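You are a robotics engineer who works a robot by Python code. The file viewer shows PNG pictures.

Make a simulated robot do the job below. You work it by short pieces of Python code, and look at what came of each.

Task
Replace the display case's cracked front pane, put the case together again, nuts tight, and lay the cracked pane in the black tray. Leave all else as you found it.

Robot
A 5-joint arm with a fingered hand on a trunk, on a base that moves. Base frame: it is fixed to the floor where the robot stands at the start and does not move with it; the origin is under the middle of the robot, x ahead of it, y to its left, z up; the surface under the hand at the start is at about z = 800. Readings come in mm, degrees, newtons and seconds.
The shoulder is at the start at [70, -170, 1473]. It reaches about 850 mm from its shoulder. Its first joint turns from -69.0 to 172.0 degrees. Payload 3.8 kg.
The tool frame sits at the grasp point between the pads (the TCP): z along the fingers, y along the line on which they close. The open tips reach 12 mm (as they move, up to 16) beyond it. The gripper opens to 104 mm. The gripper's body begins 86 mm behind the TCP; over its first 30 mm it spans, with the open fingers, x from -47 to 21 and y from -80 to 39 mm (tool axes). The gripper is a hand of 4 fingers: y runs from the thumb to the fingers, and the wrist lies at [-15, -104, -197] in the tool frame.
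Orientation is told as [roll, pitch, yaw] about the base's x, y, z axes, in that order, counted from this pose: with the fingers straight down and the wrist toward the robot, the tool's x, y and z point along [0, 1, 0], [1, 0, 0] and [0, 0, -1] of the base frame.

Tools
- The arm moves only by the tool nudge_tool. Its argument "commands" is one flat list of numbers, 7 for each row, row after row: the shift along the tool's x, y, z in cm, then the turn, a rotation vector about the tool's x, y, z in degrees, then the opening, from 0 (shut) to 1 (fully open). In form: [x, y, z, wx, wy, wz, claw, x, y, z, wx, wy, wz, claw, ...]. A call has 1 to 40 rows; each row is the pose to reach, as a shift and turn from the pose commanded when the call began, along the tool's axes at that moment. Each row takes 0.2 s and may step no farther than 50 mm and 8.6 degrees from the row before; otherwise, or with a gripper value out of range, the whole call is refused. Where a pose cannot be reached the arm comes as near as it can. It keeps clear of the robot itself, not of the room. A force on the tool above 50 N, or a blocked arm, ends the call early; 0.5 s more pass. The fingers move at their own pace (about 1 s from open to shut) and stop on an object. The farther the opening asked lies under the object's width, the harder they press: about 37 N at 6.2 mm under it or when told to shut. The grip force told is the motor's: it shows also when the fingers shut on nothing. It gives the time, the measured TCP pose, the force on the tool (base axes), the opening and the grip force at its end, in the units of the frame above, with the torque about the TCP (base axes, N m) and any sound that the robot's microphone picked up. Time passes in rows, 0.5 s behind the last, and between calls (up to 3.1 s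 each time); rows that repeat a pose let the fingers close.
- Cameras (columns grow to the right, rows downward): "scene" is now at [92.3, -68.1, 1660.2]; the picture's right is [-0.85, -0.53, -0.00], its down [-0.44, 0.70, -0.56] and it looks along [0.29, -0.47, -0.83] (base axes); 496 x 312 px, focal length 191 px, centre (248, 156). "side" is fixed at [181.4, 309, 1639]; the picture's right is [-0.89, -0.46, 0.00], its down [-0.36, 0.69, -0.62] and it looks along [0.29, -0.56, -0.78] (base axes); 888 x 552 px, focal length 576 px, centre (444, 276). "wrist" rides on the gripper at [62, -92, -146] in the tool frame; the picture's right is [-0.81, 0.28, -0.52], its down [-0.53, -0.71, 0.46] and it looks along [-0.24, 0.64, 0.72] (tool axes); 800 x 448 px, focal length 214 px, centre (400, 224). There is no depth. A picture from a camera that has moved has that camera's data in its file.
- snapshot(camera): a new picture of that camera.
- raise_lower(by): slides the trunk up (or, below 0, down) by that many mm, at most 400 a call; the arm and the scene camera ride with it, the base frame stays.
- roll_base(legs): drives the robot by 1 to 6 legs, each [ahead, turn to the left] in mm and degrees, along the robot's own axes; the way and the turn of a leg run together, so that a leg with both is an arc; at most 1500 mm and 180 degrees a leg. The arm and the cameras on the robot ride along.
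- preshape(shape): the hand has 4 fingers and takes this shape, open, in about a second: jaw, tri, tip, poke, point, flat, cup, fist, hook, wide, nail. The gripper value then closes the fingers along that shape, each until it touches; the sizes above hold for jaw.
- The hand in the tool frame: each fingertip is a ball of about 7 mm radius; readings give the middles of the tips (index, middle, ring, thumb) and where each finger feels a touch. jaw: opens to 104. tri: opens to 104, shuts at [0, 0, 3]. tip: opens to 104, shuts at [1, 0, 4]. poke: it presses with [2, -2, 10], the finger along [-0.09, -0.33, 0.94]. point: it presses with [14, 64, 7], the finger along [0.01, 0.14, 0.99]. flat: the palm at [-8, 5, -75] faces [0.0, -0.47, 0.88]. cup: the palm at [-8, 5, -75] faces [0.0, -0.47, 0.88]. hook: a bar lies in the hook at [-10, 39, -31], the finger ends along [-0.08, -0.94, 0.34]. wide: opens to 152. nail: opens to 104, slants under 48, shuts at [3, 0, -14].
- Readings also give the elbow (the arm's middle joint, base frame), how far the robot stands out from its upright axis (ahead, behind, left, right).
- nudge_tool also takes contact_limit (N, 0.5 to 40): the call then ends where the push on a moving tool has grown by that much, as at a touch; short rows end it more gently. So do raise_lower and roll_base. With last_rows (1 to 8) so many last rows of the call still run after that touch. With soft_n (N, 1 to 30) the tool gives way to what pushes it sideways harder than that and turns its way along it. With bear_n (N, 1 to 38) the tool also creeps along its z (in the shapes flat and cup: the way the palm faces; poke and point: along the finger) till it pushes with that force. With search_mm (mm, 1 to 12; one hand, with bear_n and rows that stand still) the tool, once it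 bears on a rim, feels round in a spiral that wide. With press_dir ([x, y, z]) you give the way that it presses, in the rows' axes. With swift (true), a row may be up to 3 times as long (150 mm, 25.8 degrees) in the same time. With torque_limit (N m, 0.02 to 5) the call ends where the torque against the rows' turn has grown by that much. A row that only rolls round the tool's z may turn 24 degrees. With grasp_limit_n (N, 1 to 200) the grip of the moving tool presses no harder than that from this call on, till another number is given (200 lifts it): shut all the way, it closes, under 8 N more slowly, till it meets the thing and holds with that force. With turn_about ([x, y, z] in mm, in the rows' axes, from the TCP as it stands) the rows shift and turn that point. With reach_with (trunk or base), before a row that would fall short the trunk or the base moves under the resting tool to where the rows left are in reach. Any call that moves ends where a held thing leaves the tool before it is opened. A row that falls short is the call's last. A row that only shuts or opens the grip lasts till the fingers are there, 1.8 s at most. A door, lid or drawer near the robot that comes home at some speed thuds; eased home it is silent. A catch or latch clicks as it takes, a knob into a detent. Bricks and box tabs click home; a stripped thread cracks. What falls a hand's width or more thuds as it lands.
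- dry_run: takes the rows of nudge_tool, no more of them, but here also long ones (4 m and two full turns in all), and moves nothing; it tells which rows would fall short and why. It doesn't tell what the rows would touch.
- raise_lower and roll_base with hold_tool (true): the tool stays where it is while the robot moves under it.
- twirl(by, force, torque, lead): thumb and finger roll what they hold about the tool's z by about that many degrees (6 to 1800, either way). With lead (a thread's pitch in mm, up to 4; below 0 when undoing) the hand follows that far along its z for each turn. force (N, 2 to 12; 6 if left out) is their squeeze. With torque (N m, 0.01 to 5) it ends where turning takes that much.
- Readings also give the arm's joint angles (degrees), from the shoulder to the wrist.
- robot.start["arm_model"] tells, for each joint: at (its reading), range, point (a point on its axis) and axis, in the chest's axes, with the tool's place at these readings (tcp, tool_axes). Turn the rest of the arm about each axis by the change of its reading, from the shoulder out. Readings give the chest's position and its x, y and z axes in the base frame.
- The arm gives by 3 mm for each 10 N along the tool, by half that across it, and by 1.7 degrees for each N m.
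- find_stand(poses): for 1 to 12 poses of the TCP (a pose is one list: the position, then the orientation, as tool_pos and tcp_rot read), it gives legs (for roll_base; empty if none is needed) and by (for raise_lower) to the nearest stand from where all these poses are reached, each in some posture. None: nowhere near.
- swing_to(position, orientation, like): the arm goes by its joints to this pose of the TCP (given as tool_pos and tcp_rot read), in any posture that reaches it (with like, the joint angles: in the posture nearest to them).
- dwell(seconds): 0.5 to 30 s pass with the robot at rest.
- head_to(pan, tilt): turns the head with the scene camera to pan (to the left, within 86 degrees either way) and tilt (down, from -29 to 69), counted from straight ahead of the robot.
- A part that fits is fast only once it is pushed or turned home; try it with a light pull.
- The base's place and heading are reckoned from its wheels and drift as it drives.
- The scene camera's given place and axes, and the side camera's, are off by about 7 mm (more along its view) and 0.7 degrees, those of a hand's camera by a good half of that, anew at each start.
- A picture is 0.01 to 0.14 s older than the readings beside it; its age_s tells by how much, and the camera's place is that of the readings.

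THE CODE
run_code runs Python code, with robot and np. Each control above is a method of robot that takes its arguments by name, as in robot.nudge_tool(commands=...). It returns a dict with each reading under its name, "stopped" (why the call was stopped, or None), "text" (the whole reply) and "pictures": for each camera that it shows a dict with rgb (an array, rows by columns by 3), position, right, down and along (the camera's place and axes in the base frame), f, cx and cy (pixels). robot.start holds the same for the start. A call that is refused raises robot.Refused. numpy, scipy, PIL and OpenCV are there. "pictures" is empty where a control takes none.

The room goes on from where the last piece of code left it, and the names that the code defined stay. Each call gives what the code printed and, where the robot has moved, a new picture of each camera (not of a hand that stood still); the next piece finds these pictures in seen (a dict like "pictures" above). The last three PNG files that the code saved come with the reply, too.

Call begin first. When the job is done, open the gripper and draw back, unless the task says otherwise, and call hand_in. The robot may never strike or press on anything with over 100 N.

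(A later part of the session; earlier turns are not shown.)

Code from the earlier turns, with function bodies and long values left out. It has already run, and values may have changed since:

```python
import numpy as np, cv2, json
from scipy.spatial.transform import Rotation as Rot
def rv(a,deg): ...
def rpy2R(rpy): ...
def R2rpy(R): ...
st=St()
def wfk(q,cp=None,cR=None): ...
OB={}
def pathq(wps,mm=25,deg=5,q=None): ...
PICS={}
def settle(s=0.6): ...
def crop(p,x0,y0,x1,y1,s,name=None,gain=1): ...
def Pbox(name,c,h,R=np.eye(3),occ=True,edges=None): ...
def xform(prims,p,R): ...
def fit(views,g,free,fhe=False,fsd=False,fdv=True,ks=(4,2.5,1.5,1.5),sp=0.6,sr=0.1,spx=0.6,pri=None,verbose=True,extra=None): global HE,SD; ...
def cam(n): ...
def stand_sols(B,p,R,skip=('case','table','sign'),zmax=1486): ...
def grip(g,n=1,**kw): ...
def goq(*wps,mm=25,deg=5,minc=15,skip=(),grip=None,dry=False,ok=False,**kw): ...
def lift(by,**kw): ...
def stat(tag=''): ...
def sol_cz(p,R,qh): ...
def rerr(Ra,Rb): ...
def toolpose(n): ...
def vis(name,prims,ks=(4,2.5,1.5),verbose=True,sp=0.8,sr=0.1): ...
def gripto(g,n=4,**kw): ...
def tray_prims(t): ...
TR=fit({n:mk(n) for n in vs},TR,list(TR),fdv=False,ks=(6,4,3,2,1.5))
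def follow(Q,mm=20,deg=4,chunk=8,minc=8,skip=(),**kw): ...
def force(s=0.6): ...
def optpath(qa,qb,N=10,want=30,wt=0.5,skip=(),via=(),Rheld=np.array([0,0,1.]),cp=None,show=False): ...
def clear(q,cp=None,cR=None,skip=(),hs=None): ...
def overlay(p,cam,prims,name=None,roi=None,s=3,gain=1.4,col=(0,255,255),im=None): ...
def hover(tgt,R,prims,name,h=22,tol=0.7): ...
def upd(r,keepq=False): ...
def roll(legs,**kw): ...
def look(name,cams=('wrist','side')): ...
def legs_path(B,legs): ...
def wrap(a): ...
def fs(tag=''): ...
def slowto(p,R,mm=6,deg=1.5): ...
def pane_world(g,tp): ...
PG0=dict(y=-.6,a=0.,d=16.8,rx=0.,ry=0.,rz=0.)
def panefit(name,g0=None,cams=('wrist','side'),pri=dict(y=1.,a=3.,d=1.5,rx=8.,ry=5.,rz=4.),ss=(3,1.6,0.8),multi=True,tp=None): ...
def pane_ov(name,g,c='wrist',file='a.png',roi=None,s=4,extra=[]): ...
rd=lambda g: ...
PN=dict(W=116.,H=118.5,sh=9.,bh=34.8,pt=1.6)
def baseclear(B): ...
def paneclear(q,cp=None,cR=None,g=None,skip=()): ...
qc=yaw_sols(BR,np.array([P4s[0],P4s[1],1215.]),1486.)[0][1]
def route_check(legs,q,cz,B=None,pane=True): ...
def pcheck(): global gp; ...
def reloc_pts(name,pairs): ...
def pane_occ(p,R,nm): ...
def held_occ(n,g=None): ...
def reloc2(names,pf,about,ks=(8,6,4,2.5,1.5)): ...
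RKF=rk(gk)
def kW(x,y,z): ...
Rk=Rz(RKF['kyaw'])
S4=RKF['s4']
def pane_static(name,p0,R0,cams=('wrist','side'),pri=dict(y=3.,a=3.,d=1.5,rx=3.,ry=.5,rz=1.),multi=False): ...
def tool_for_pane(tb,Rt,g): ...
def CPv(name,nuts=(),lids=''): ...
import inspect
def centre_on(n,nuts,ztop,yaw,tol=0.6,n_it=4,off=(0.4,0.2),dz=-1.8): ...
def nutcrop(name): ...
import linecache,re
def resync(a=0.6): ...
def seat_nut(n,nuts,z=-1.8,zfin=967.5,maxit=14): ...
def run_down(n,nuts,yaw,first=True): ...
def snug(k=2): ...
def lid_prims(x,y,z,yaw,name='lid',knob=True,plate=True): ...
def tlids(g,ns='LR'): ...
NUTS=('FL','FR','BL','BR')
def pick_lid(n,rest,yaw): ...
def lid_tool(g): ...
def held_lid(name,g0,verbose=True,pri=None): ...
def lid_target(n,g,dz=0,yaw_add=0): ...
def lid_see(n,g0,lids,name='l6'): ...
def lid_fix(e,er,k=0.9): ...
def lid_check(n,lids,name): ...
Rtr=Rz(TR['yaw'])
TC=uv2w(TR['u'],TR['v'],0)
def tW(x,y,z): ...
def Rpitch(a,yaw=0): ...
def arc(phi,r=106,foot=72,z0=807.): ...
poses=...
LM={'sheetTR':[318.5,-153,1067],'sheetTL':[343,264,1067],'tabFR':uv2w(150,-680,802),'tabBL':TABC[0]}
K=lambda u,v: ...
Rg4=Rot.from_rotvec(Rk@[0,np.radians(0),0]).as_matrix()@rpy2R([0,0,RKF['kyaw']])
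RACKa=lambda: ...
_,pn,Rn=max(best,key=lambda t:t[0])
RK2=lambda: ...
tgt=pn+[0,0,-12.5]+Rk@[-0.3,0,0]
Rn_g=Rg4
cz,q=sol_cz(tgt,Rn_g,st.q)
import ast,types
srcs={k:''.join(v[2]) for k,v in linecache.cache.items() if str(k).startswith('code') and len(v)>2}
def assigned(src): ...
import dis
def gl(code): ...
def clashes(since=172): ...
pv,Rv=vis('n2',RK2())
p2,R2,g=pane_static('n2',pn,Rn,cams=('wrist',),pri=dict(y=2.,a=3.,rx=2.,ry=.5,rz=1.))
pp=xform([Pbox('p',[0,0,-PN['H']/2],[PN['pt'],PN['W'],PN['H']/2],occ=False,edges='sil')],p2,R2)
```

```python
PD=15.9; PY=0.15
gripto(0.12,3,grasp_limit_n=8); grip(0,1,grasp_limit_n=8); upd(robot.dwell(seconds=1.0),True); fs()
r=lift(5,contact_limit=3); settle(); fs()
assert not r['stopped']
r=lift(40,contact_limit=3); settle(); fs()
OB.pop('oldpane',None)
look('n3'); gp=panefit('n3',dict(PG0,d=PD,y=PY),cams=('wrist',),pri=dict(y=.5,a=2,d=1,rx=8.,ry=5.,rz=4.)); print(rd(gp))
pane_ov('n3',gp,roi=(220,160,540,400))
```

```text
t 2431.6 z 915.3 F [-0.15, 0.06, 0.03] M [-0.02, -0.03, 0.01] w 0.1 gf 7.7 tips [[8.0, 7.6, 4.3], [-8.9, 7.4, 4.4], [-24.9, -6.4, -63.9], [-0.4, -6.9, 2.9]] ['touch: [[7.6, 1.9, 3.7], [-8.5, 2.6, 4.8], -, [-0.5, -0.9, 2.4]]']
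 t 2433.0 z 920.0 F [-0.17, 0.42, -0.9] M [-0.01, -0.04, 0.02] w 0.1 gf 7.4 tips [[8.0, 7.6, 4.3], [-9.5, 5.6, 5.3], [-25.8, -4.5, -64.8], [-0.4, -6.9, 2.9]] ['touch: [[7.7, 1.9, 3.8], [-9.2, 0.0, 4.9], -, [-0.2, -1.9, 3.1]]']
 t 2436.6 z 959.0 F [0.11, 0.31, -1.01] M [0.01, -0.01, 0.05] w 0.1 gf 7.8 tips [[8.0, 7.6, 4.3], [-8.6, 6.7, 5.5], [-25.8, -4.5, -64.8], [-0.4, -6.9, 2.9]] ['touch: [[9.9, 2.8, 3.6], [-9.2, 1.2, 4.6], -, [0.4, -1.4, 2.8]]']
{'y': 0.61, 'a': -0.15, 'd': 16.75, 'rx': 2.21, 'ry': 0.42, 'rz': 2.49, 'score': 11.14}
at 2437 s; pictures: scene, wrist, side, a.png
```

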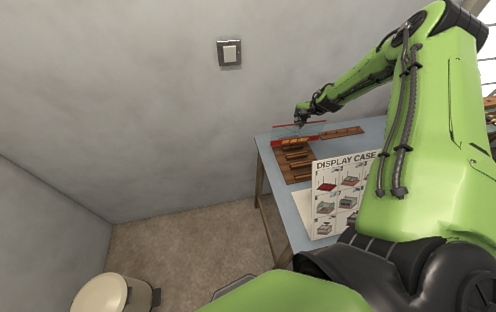

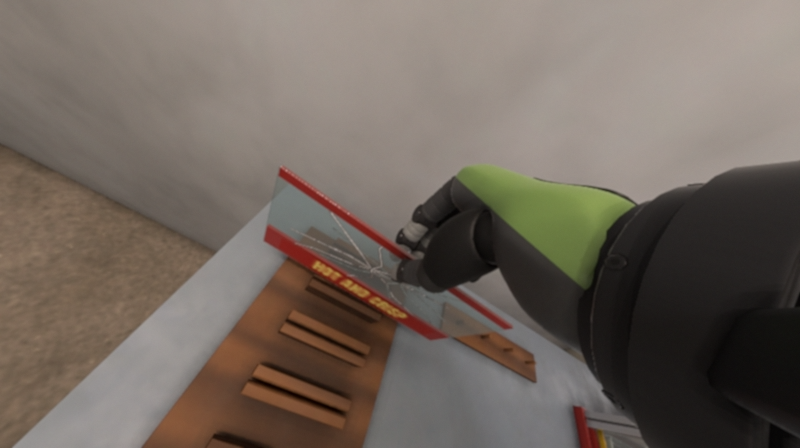

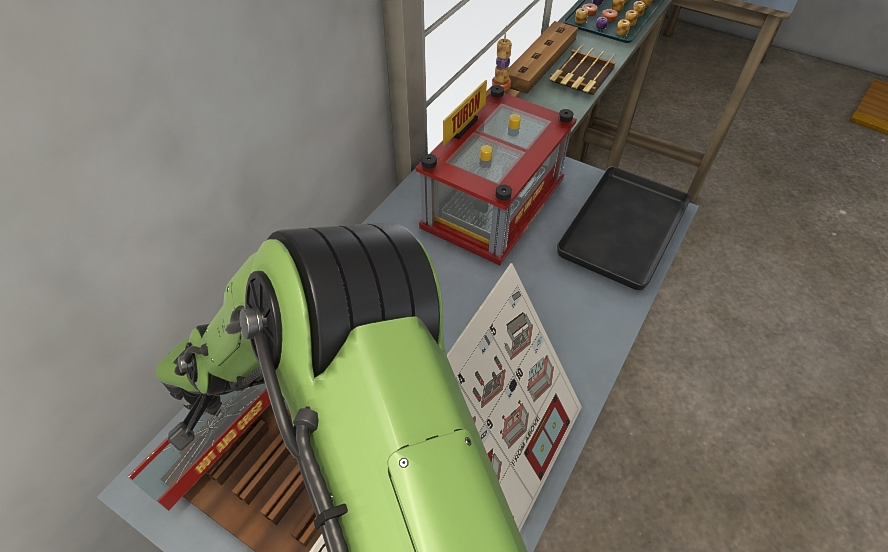

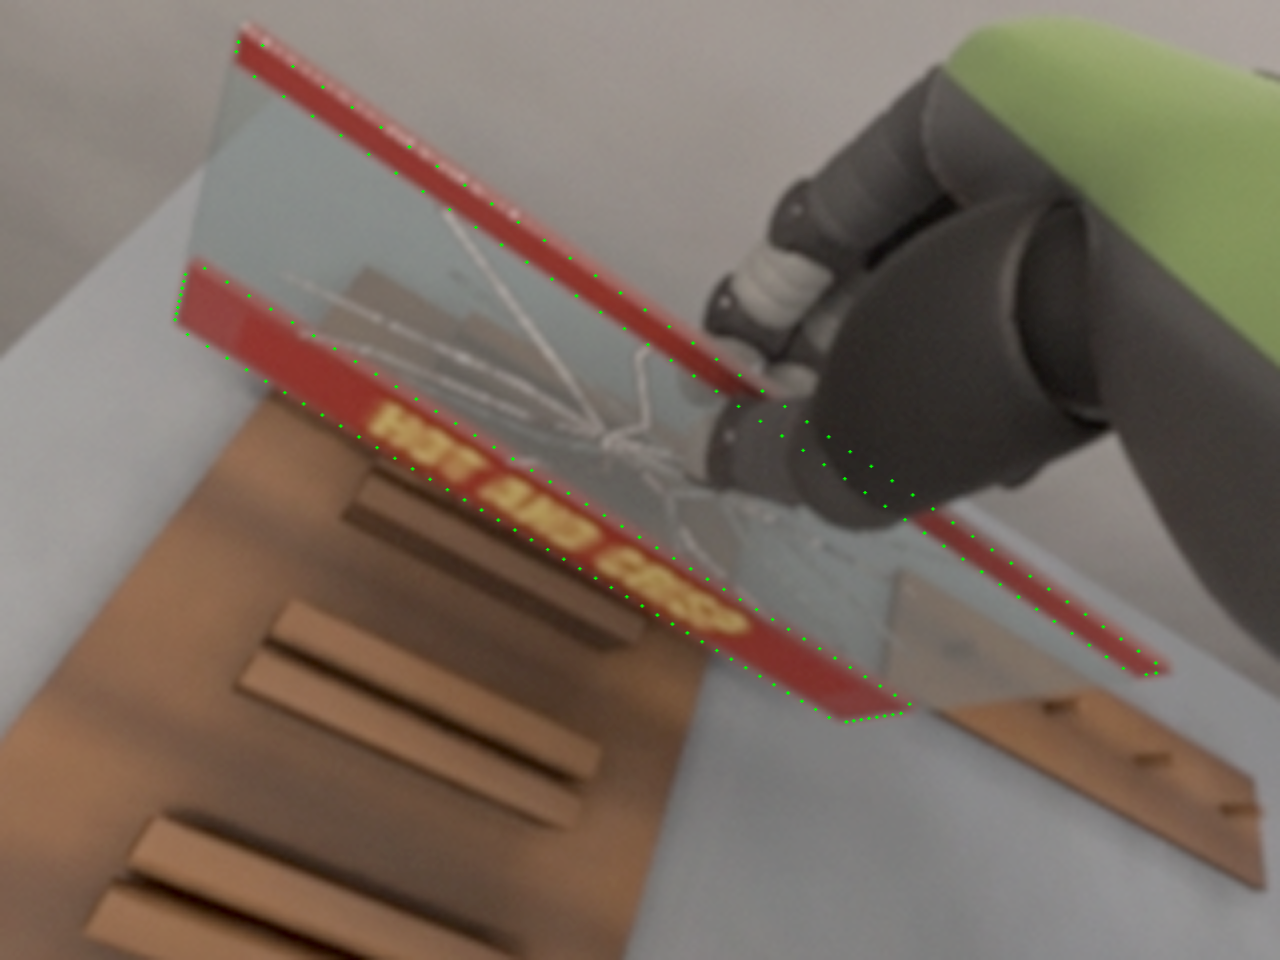

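```python
gp.pop('score',None); PD=16.7
lift(1486.6-st.cz); settle(); print(st.p)
Q=optpath(st.q,qc,N=6,want=40,wt=1.0); print([('%.0f %s'%paneclear(q)) for q in pathq(Q,25,5)])
follow(Q,mm=12,deg=2.5,minc=30); settle(); pcheck(); print(st.p)
BT=np.array([-135,-55,-15.])
B1=np.array([st.B[0]-200*np.cos(np.radians(st.B[2])),st.B[1]-200*np.sin(np.radians(st.B[2])),st.B[2]])
dv=BT[:2]-B1[:2]; h1=np.degrees(np.arctan2(dv[1],dv[0])); LG=[[-200,0],[0,wrap(h1-st.B[2])],[np.hypot(*dv),0],[0,wrap(BT[2]-h1)]]; route_check(LG,st.q,st.cz)
print([ (np.round(b).tolist(),baseclear(b)) for b in legs_path(st.B,LG)][::4])
```

```text
[ 596.71  162.32 1155.9 ]
path: rows 7 max tilt 0.0 clear 83.1 ('wall', 'hand3') ends 86.8 84.6
['152 wall', '146 wall', '140 wall', '134 wall', '129 wall', '124 wall']
{'y': 0.75, 'a': 0.02, 'd': 16.89, 'rx': 3.32, 'ry': -0.76, 'rz': 4.06, 'score': 13.6}
[ 598.95  164.48 1215.4 ]
legs [[-200.0, 0.0], [0.0, -89.2], [580.2, 0.0], [0.0, 65.8]] end [-135.0, -55.0, -15.0] arm 100 wall hand3 base 47 chest 270
pane (40.321302961462656, 'sheet')
[([-45.0, 545.0, 8.0], 67), ([-106.0, 536.0, 8.0], 49), ([-166.0, 527.0, 8.0], 63), ([-227.0, 518.0, 8.0], 76), ([-227.0, 518.0, 0.0], 84), ([-227.0, 518.0, -8.0], 85), ([-227.0, 518.0, -16.0], 77), ([-227.0, 518.0, -24.0], 75), ([-227.0, 518.0, -32.0], 80), ([-227.0, 518.0, -40.0], 91), ([-227.0, 518.0, -48.0], 108), ([-227.0, 518.0, -56.0], 117), ([-227.0, 518.0, -65.0], 109), ([-227.0, 518.0, -73.0], 106), ([-227.0, 518.0, -81.0], 109), ([-218.0, 458.0, -81.0], 141), ([-208.0, 397.0, -81.0], 98), ([-198.0, 337.0, -81.0], 74), ([-188.0, 277.0, -81.0], 73), ([-179.0, 216.0, -81.0], 73), ([-169.0, 156.0, -81.0], 73), ([-159.0, 96.0, -81.0], 78), ([-150.0, 35.0, -81.0], 109), ([-140.0, -25.0, -81.0], 152), ([-135.0, -55.0, -77.0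], 151), ([-135.0, -55.0, -68.0], 148), ([-135.0, -55.0, -60.0], 148), ([-135.0, -55.0, -52.0], 159), ([-135.0, -55.0, -44.0], 161), ([-135.0, -55.0, -36.0], 153), ([-135.0, -55.0, -27.0], 146), ([-135.0, -55.0, -19.0], 157)]
at 2444 s; pictures: scene, wrist, side
```

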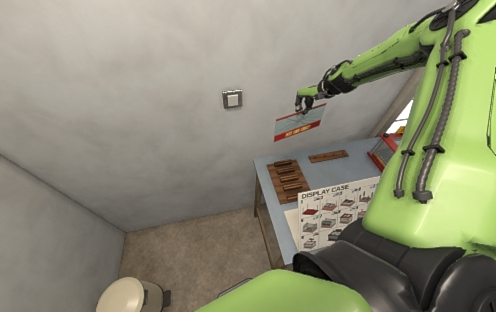

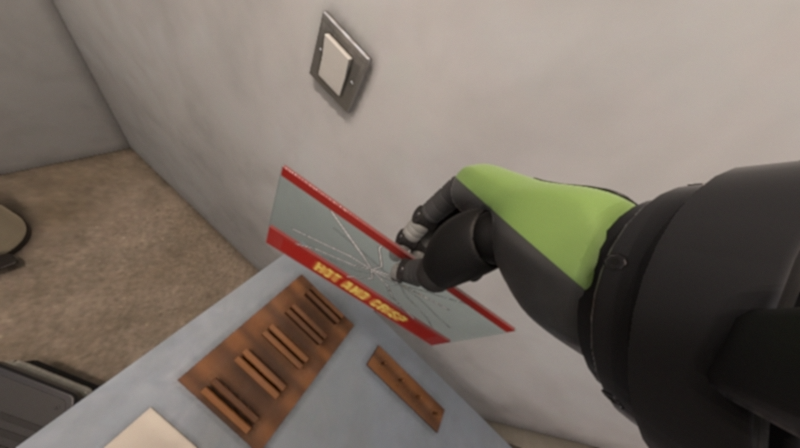

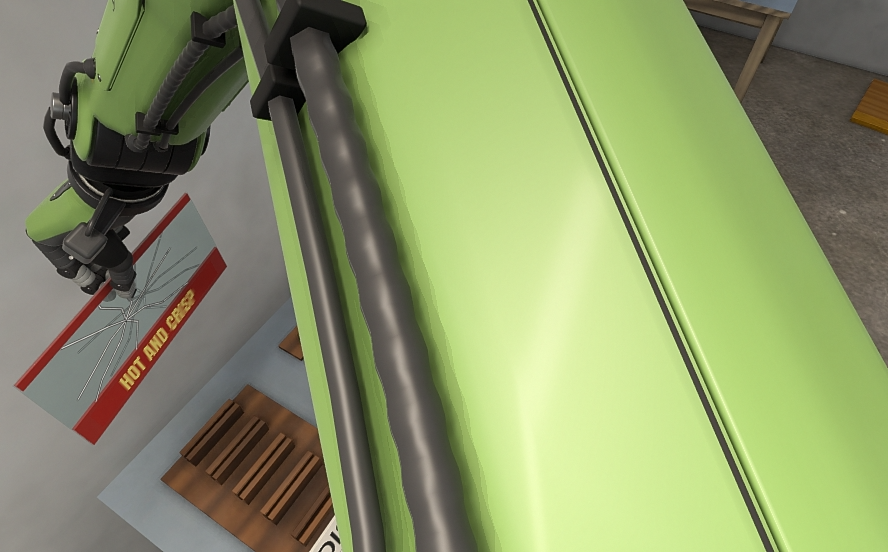

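```python
roll([[-200,0]]); pcheck()
dv=BT[:2]-st.B[:2]; h1=np.degrees(np.arctan2(dv[1],dv[0])); LG=[[0,wrap(h1-st.B[2])],[np.hypot(*dv),0],[0,wrap(BT[2]-h1)]]; route_check(LG,st.q,st.cz)
roll([[0,LG[0][1]+1.0]]); pcheck()
hd=np.array([np.cos(np.radians(st.B[2])),np.sin(np.radians(st.B[2]))]); d=(BT[:2]-st.B[:2])@hd
route_check([[d,0],[0,wrap(BT[2]-st.B[2])]],st.q,st.cz)
assert min(baseclear(b) for b in legs_path(st.B,[[d,0]]))>45
roll([[d,0]]); pcheck()
roll([[0,wrap(BT[2]-st.B[2])]]); pcheck()
r=robot.head_to(pan=-30,tilt=55); upd(r,True)
look('k0',('wrist','side','scene'))
CASEF=lambda nm:CPv(nm,NUTS,'LR')
overlay(PICS['k0_wrist'],cam('k0_wrist'),CASEF('k0_wrist')+tray_prims(TR),'a.png',(50,100,550,448),2.5);
```

```text
base [-229.88, 516.46, 8.71] odo [-224.7, 520.1, 6.9] clear 78
{'y': 0.76, 'a': -0.01, 'd': 16.89, 'rx': 3.41, 'ry': -0.78, 'rz': 3.9, 'score': 12.11}
legs [[0.0, -89.3], [579.3, 0.0], [0.0, 65.6]] end [-135.0, -55.0, -15.0] arm 135 sheet hand2 base 75 chest 270
pane (40.378562522222616, 'sheet')
base [-230.57, 516.14, -77.98] odo [-227.9, 520.9, -79.8] clear 110
{'y': 0.8, 'a': -0.17, 'd': 16.8, 'rx': 3.12, 'ry': 0.82, 'rz': 1.83, 'score': 12.58}
legs [[578.5, 0.0], [0.0, 63.0]] end [-110.1, -49.7, -15.0] arm 224 case hand0 base 61 chest 248
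pane (140.13085319756487, 'case')
base [-121.37, -37.41, -79.2] odo [-135.2, -34.8, -81.0] clear 135
{'y': 0.8, 'a': -0.16, 'd': 16.73, 'rx': 2.94, 'ry': 0.82, 'rz': 1.87, 'score': 12.93}
base [-121.68, -37.22, -14.91] odo [-133.9, -35.5, -16.4] clear 151
{'y': 1.01, 'a': -0.71, 'd': 17.12, 'rx': 2.08, 'ry': -0.3, 'rz': 2.67, 'score': 10.36}
at 2462 s; pictures: scene, wrist, side, a.png
```

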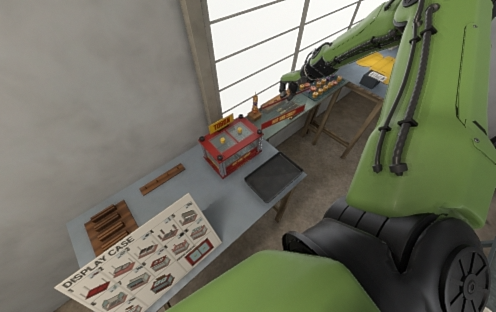

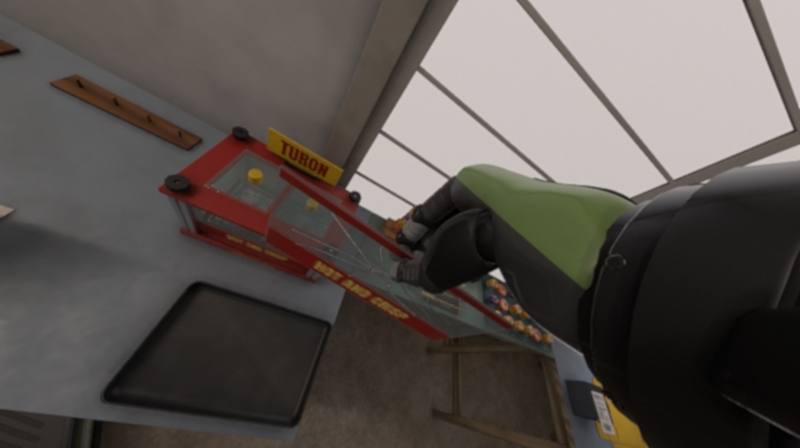

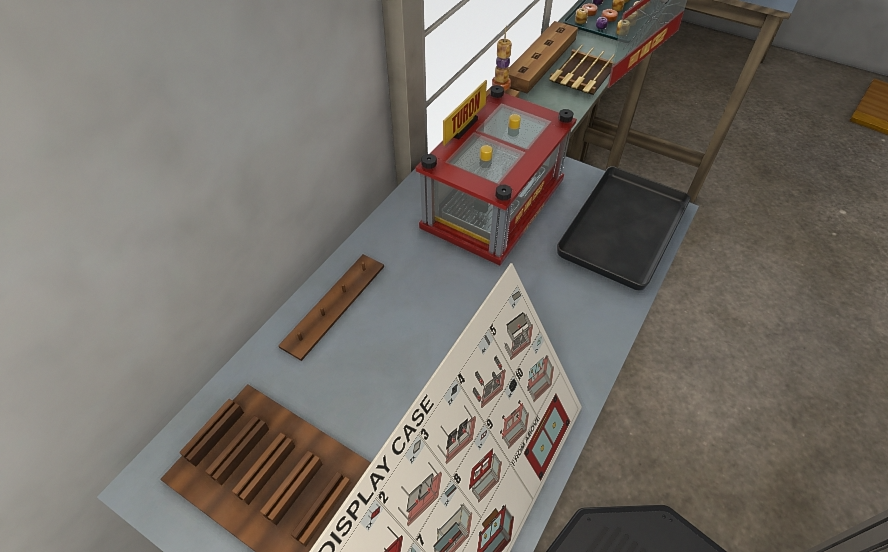

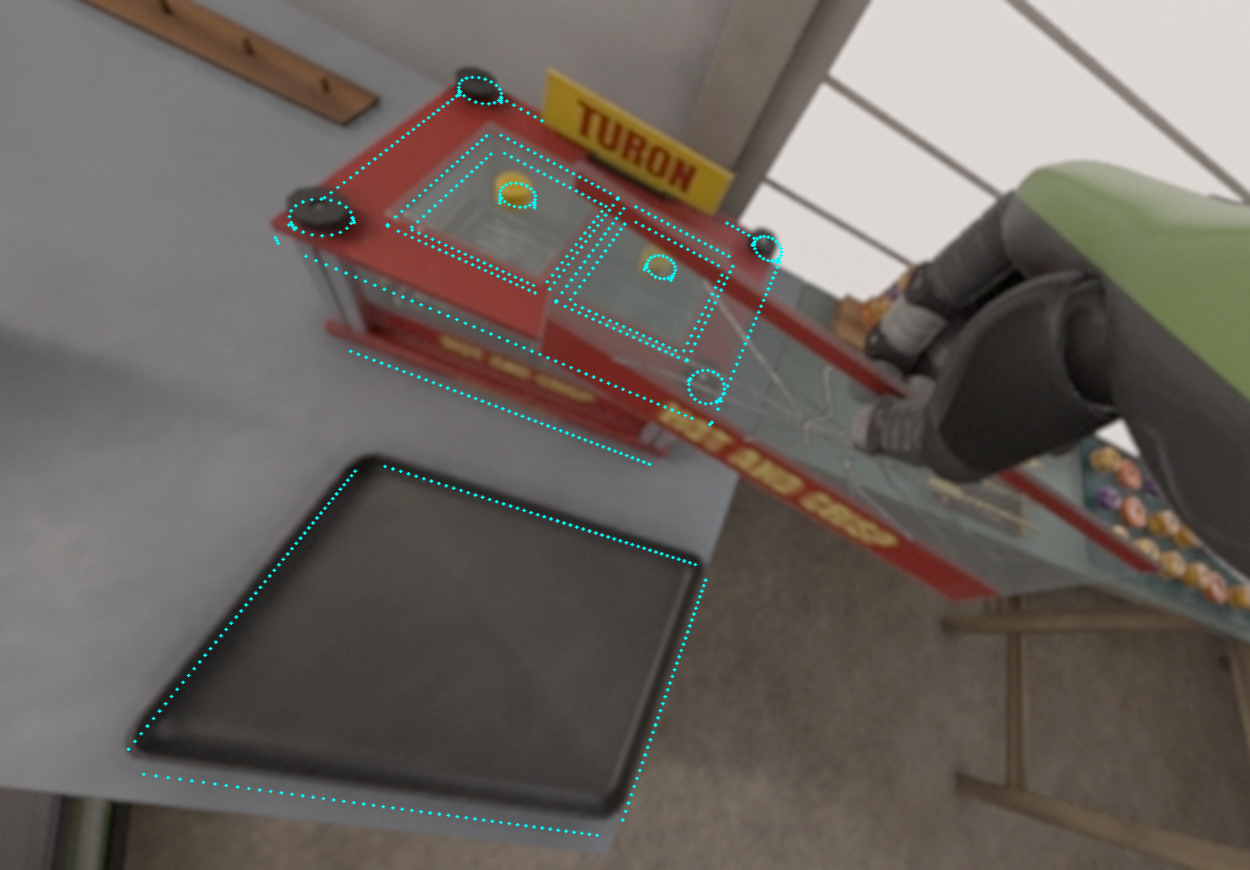

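```python
Kc=lambda u,v:(50+u/2.5,100+v/2.5)
reloc_pts('k0_wrist',[(LM['nBL'],Kc(478,80)),(LM['nFL'],Kc(316,203)),(LM['nBR'],Kc(764,240)),(LM['kL'],Kc(512,184))])
gp=panefit('k0',dict(gp,y=PY,d=PD),cams=('wrist',),pri=dict(y=.5,a=2,d=1,rx=8.,ry=5.,rz=4.),multi=False); gp.pop('score'); print(rd(gp))
reloc2(['k0'],CASEF('k0_wrist')+tray_prims(TR),TC,ks=(5,4,3,2,1.5))
overlay(PICS['k0_wrist'],cam('k0_wrist'),CASEF('k0_wrist')+tray_prims(TR)+held_occ('k0'),'a.png',(50,100,550,448),2.5);
for p,R in poses: print(np.round(Rtr.T@(p-TC)),stand_sols(st.B,p,R,skip=('table','tray')))
crop(PICS['k0_side'],545,155,705,300,6,'b.png',2.0);
```

```text
seen offset [ 7.31  6.93 -0.39] res [-0.4  0.2  0.1 -0.2 -0.3  0.3  0.4 -0.1]
base now [-131.73, -48.44, -14.52]
{'y': 0.6, 'a': -0.73, 'd': 17.58, 'rx': 1.94, 'ry': -0.3, 'rz': 2.7}
x=0.98(0.68) y=-4.29(0.72) th=0.64(0.09)
   k0_wrist 281 / 305 med 0.25 [-0.0, 0.01, -0.82, -0.07, -0.02, -0.0]
base now [-126.96, -40.14, -15.17]
[ 72.   0. 938.] [(1216, [-48, 131, 96, 3, 123], (21.725202409678445, 'case', 'hand3'), 133)]
[ 32.  -0. 930.] [(1219, [-29, 88, 109, -9, 83], (82.12726006214262, 'case', 'hand3'), 135)]
[ 19.   0. 899.] [(1228, [-26, 74, 105, -4, 69], (99.85840310620645, 'frame', 'hand3'), 140)]
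[ 11.   0. 887.] [(1233, [-27, 71, 104, -3, 66], (108.33528849841764, 'case', 'hand3'), 143)]
[-12.  -0. 837.] [(1225, [-28, 65, 100, 1, 60], (131.52867041123352, 'case', 'hand3'), 138)]
at 2462 s; pictures: a.png, b.png
```

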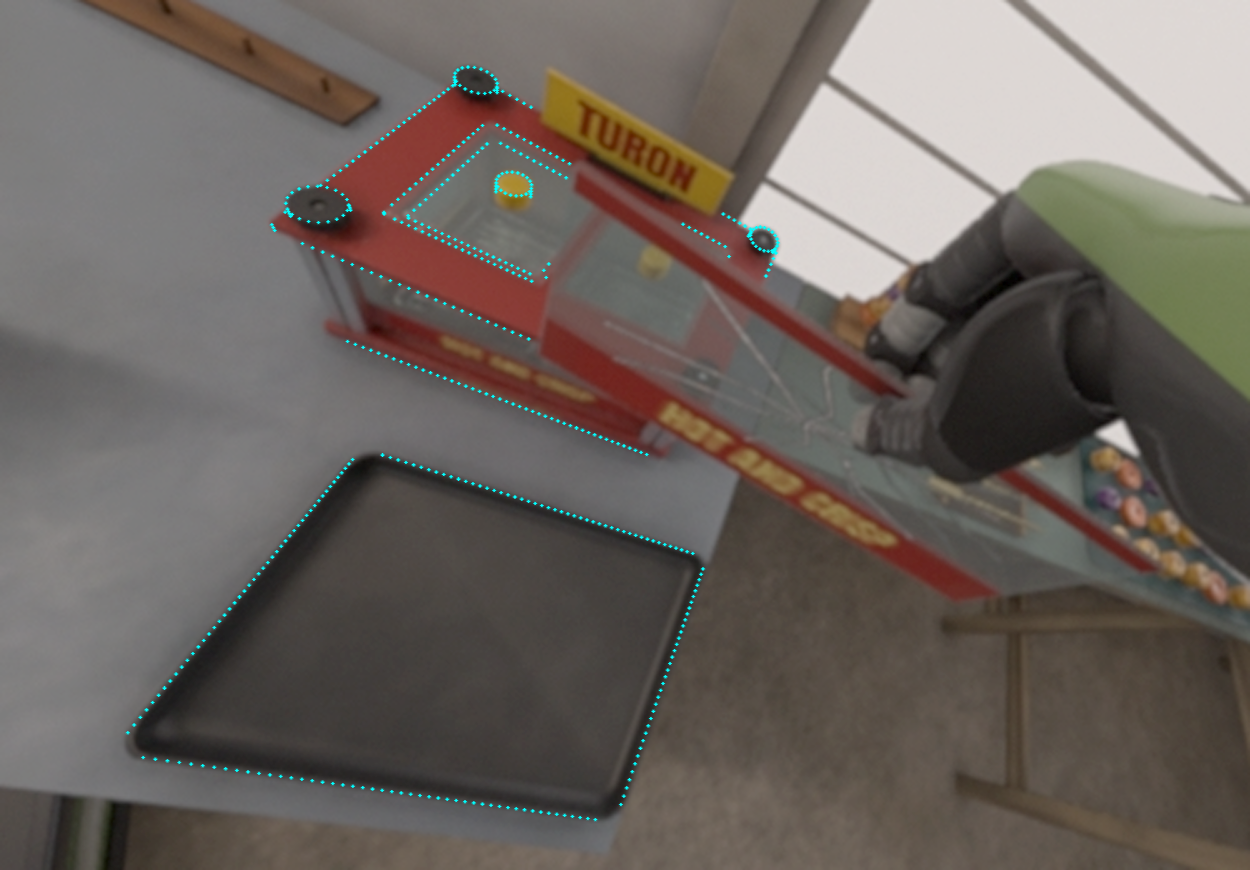

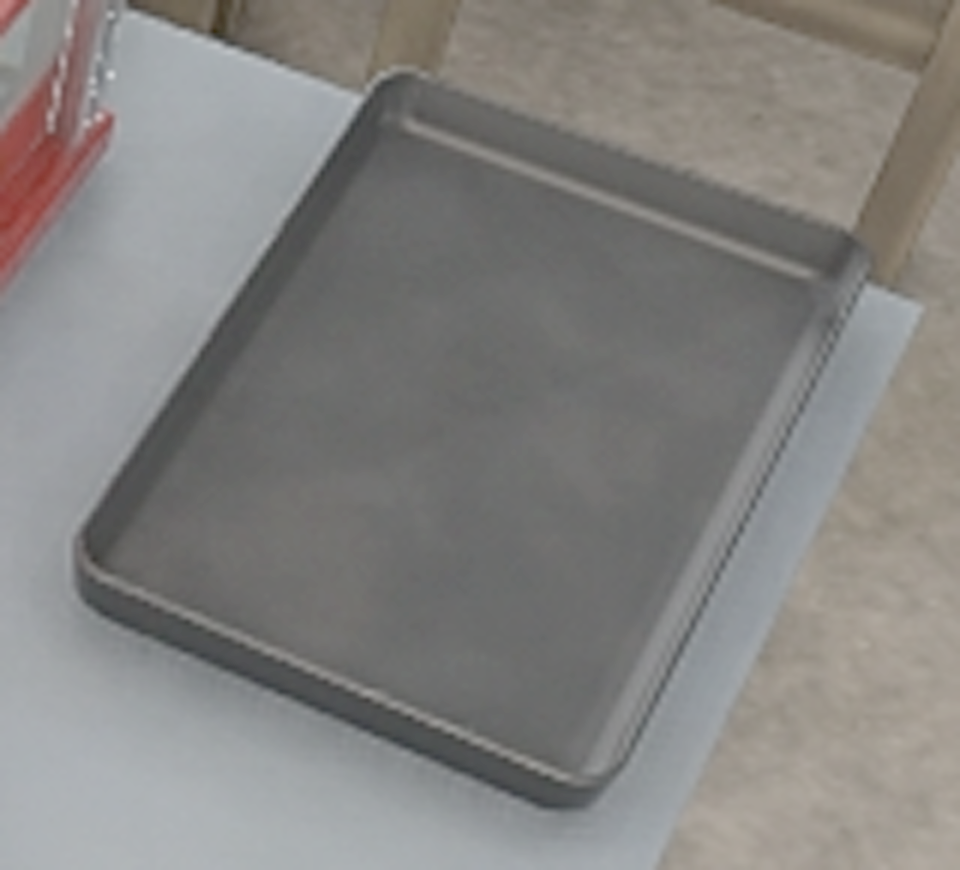

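```python
def Rpane(a): return Rtr@rv([0,1,0],-a)        # a: lean of the pane from the vertical, top toward the robot
gq=dict(gp,rx=2.5,ry=0,rz=2.6,d=17,a=-.3)
p,R=tool_for_pane(tW(45,0,812),Rpane(0),gq); cz,q=sol_cz(p,R,[-48,131,96,3,123]); print(p,R2rpy(R),cz,q)
Q=optpath(st.q,q,N=6,want=40,wt=1.0); print([('%.0f %s'%paneclear(q_)) for q_ in pathq(Q,25,5)])
print('descent',[(round(clear(q,np.array([st.B[0],st.B[1],c]))[0]),round(paneclear(q,np.array([st.B[0],st.B[1],c]),skip=('tray','table'))[0])) for c in np.arange(cz,1487,40)])
follow(Q,mm=12,deg=2.5,minc=30); settle()
lift(cz+45-st.cz); settle()
TRP=lambda nm:CASEF(nm)+tray_prims(TR)
def pane_see2(name,cams=('wrist',),multi=False):
    global gp
    look(name,('wrist','side')); n=name+'_wrist'; pr=TRP(n)
    fit({n:lambda g:pr+pane_occ(*pane_world(gp,toolpose(n)),'held')},{},[],ks=(3,2,1.5),sp=.8,sr=.1,verbose=False)
    g0={k:gp[k] for k in PG0}; g0.update(y=0.6,d=17.)
    gp=panefit(name,g0,cams=cams,pri=dict(y=.5,a=2,d=1,rx=8.,ry=5.,rz=4.),multi=multi,ss=(3,1.6,0.8))
    tp=toolpose(n); p,R=pane_world(gp,tp); pb=p+R@[0,0,-PN['H']]
    e=[Rtr.T@(pb+R@[0,y,0]-tW(0,0,807)) for y in(116,-116)]; zz=Rtr.T@R[:,2]
    print('t',st.r['time_s'],'foot ends',e[0],e[1],'lean %.1f'%np.degrees(np.arctan2(-zz[0],zz[2])),rd(gp),'cz %.0f'%st.cz)
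    return pb,R,tp
pb,R_,tp=pane_see2('m0',('wrist','side'))
pane_ov('m0',gp,roi=(160,140,540,448),extra=tray_prims(TR)+held_occ('m0')); pane_ov('m0',gp,'side','b.png',roi=(530,100,720,300),s=5,extra=tray_prims(TR)+held_occ('m0'))
```

```text
[ 271.4  -556.09  916.67] [-0.06 -2.5  -1.22] 1211.867919704646 [-45.56 123.05 100.37   0.12 112.61]
path: rows 11 max tilt 2.5 clear 209.9 ('case', 'hand1') ends 227.7 215.5
['145 case', '145 case', '147 case', '150 case', '154 case', '156 case']
descent [(51, 116), (52, 116), (68, 116), (93, 116), (118, 116), (149, 119), (184, 135)]
t 2469.2 foot ends [ 42.58 117.11  52.29] [  43.29 -114.89   50.92] lean -0.8 {'y': 1.03, 'a': -0.57, 'd': 16.95, 'rx': 3.13, 'ry': 0.65, 'rz': 2.35, 'score': 18.81} cz 1259
at 2469 s; pictures: scene, wrist, side, a.png, b.png
```

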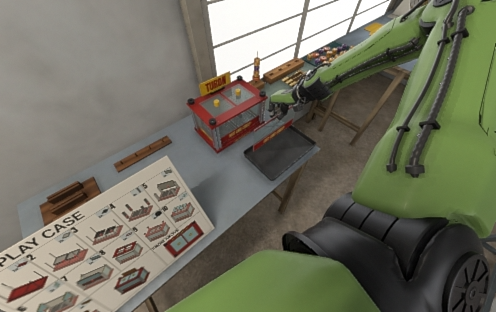

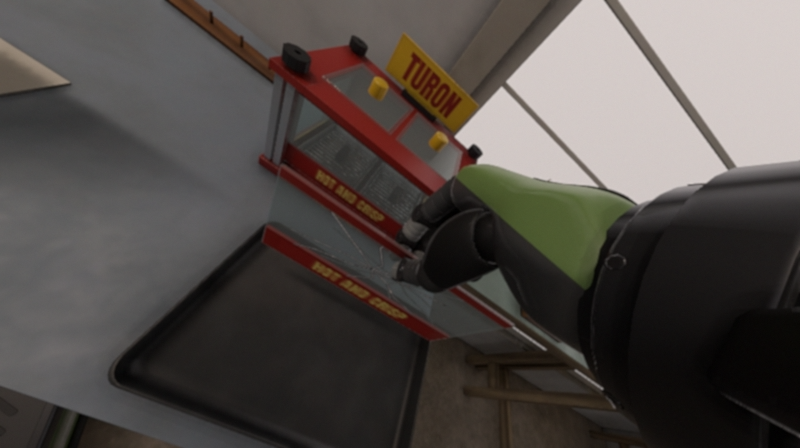

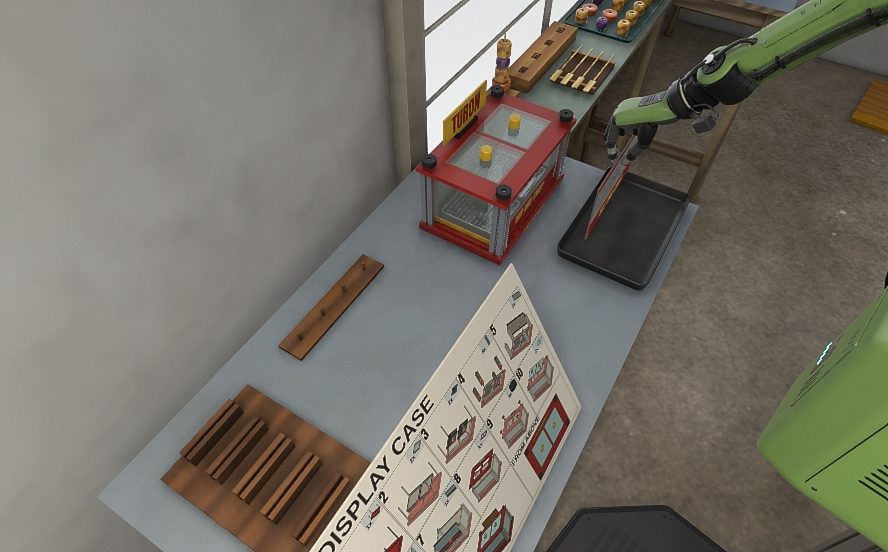

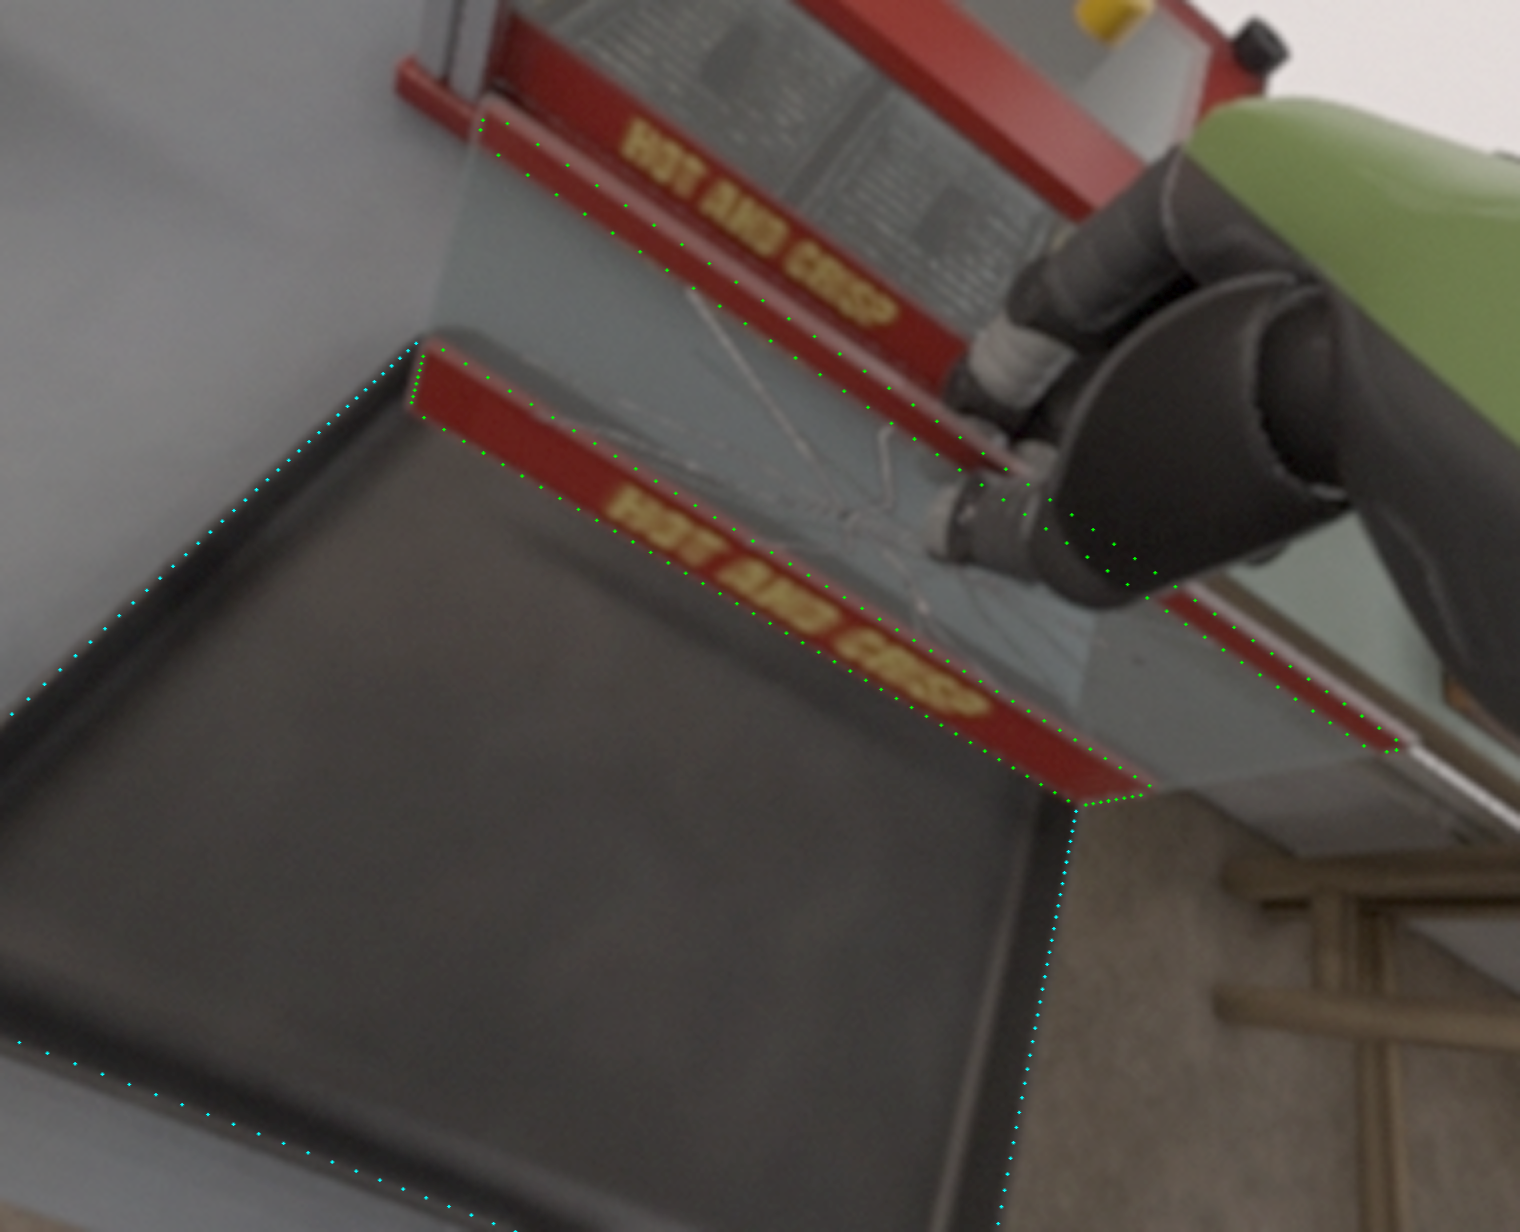

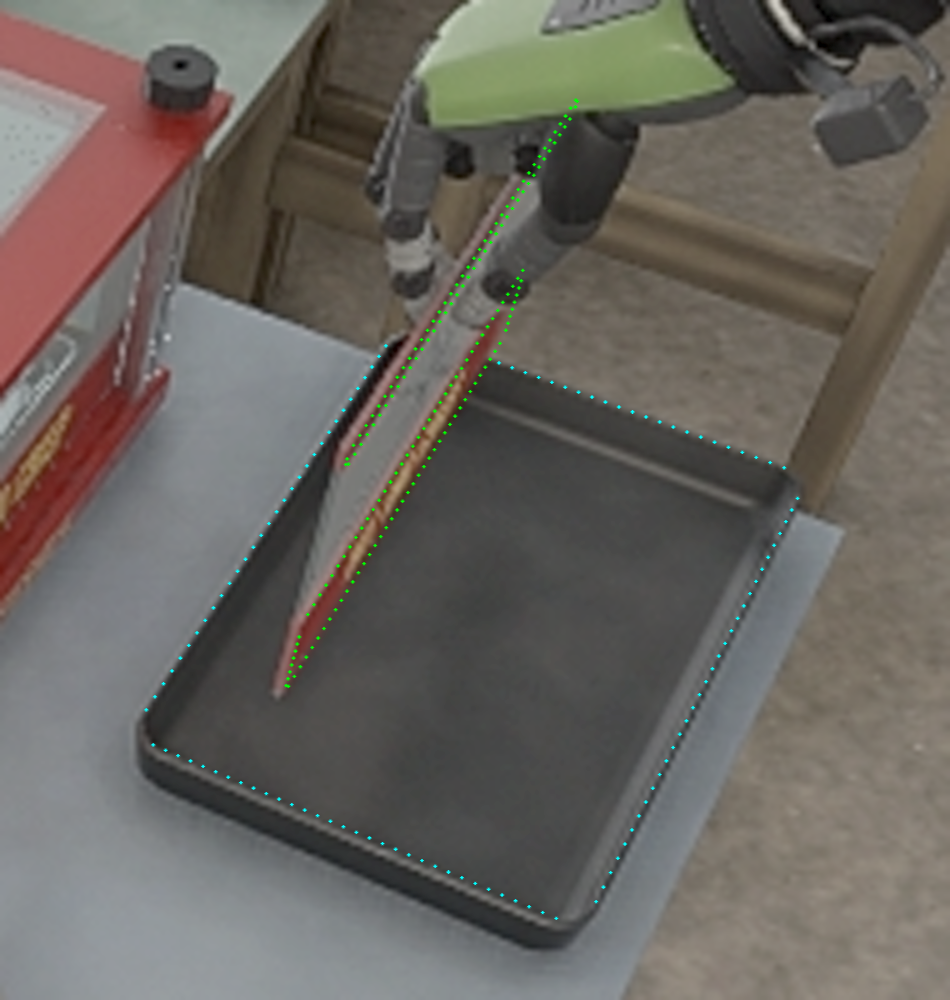

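```python
r=lift(-43,contact_limit=2); settle(); F0=force(); print(F0)
pb,R_,tp=pane_see2('m1')
def lean_to(a,xf,zf,y=0.5):
    tb=tW(xf,y,807+zf); Rt=Rpane(a)
    D=Rt@R_.T; p,R=wfk(st.q); pt=p+(tb+D@(tp[0]-pb)-tp[0]); Rn_=D@R
    cz,q=sol_cz(pt,Rn_,st.q); print('  ->',np.round(q),'dcz %.1f'%(cz-st.cz),'clear %.0f %s'%clear(q,np.array([st.B[0],st.B[1],cz]),skip=('tray','table'))[:2])
    slowto(pt,Rn_,mm=5,deg=1.5); settle()
for a,xf in ((8,52),(16,58)):
    lean_to(a,xf,9); pb,R_,tp=pane_see2('m1'); fs()
    if gp['rx']>14 or abs(gp['ry'])>5 or gp['d']<13: break
pane_ov('m1',gp,roi=(160,140,540,448),s=3,extra=tray_prims(TR)+held_occ('m1')); crop(PICS['m1_side'],530,120,740,300,5,'b.png',1.4);
```

```text
[ 0.26 -0.06 -0.82]
t 2473.6 foot ends [ 41.94 116.6    9.55] [  44.8  -115.38    8.13] lean -0.8 {'y': 0.92, 'a': -1.11, 'd': 17.55, 'rx': 3.16, 'ry': 0.69, 'rz': 1.81, 'score': 11.89} cz 1216
  -> [-39. 111. 106.  -6. 102.] dcz -11.1 clear 65 frame
t 2476.7 foot ends [ 47.82 115.45   8.69] [  52.14 -116.5     8.17] lean 6.4 {'y': 1.03, 'a': -1.33, 'd': 17.76, 'rx': 4.62, 'ry': 0.88, 'rz': 1.27, 'score': 11.95} cz 1205
 t 2476.7 z 918.8 F [0.33, -0.25, -1.0] M [0.0, 0.02, 0.02] w 0.1 gf 8.0 tips [[8.4, 6.5, 4.2], [-9.5, 5.6, 4.2], [-24.9, -3.7, -66.3], [-0.1, -6.3, 3.0]] ['touch: [[9.1, 1.9, 3.1], [-8.4, 2.5, 3.9], -, [0.3, -0.9, 2.7]]']
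  -> [-32.  94. 109. -10.  87.] dcz 3.6 clear 82 frame
t 2480.0 foot ends [ 55.39 115.24   6.48] [  49.36 -116.67    8.67] lean 13.4 {'y': 0.83, 'a': -1.6, 'd': 17.54, 'rx': 7.35, 'ry': -0.19, 'rz': 2.27, 'score': 11.18} cz 1208
 t 2480.0 z 914.7 F [0.01, -0.22, -1.12] M [0.02, 0.02, 0.01] w 0.1 gf 8.0 tips [[7.9, 6.7, 3.9], [-9.5, 5.6, 4.2], [-24.9, -3.7, -66.3], [-0.1, -6.3, 3.0]] ['touch: [[7.9, 3.1, 2.3], [-8.3, 2.0, 3.9], -, [-0.3, -1.6, 3.9]]']
at 2480 s; pictures: scene, wrist, side, a.png, b.png
```

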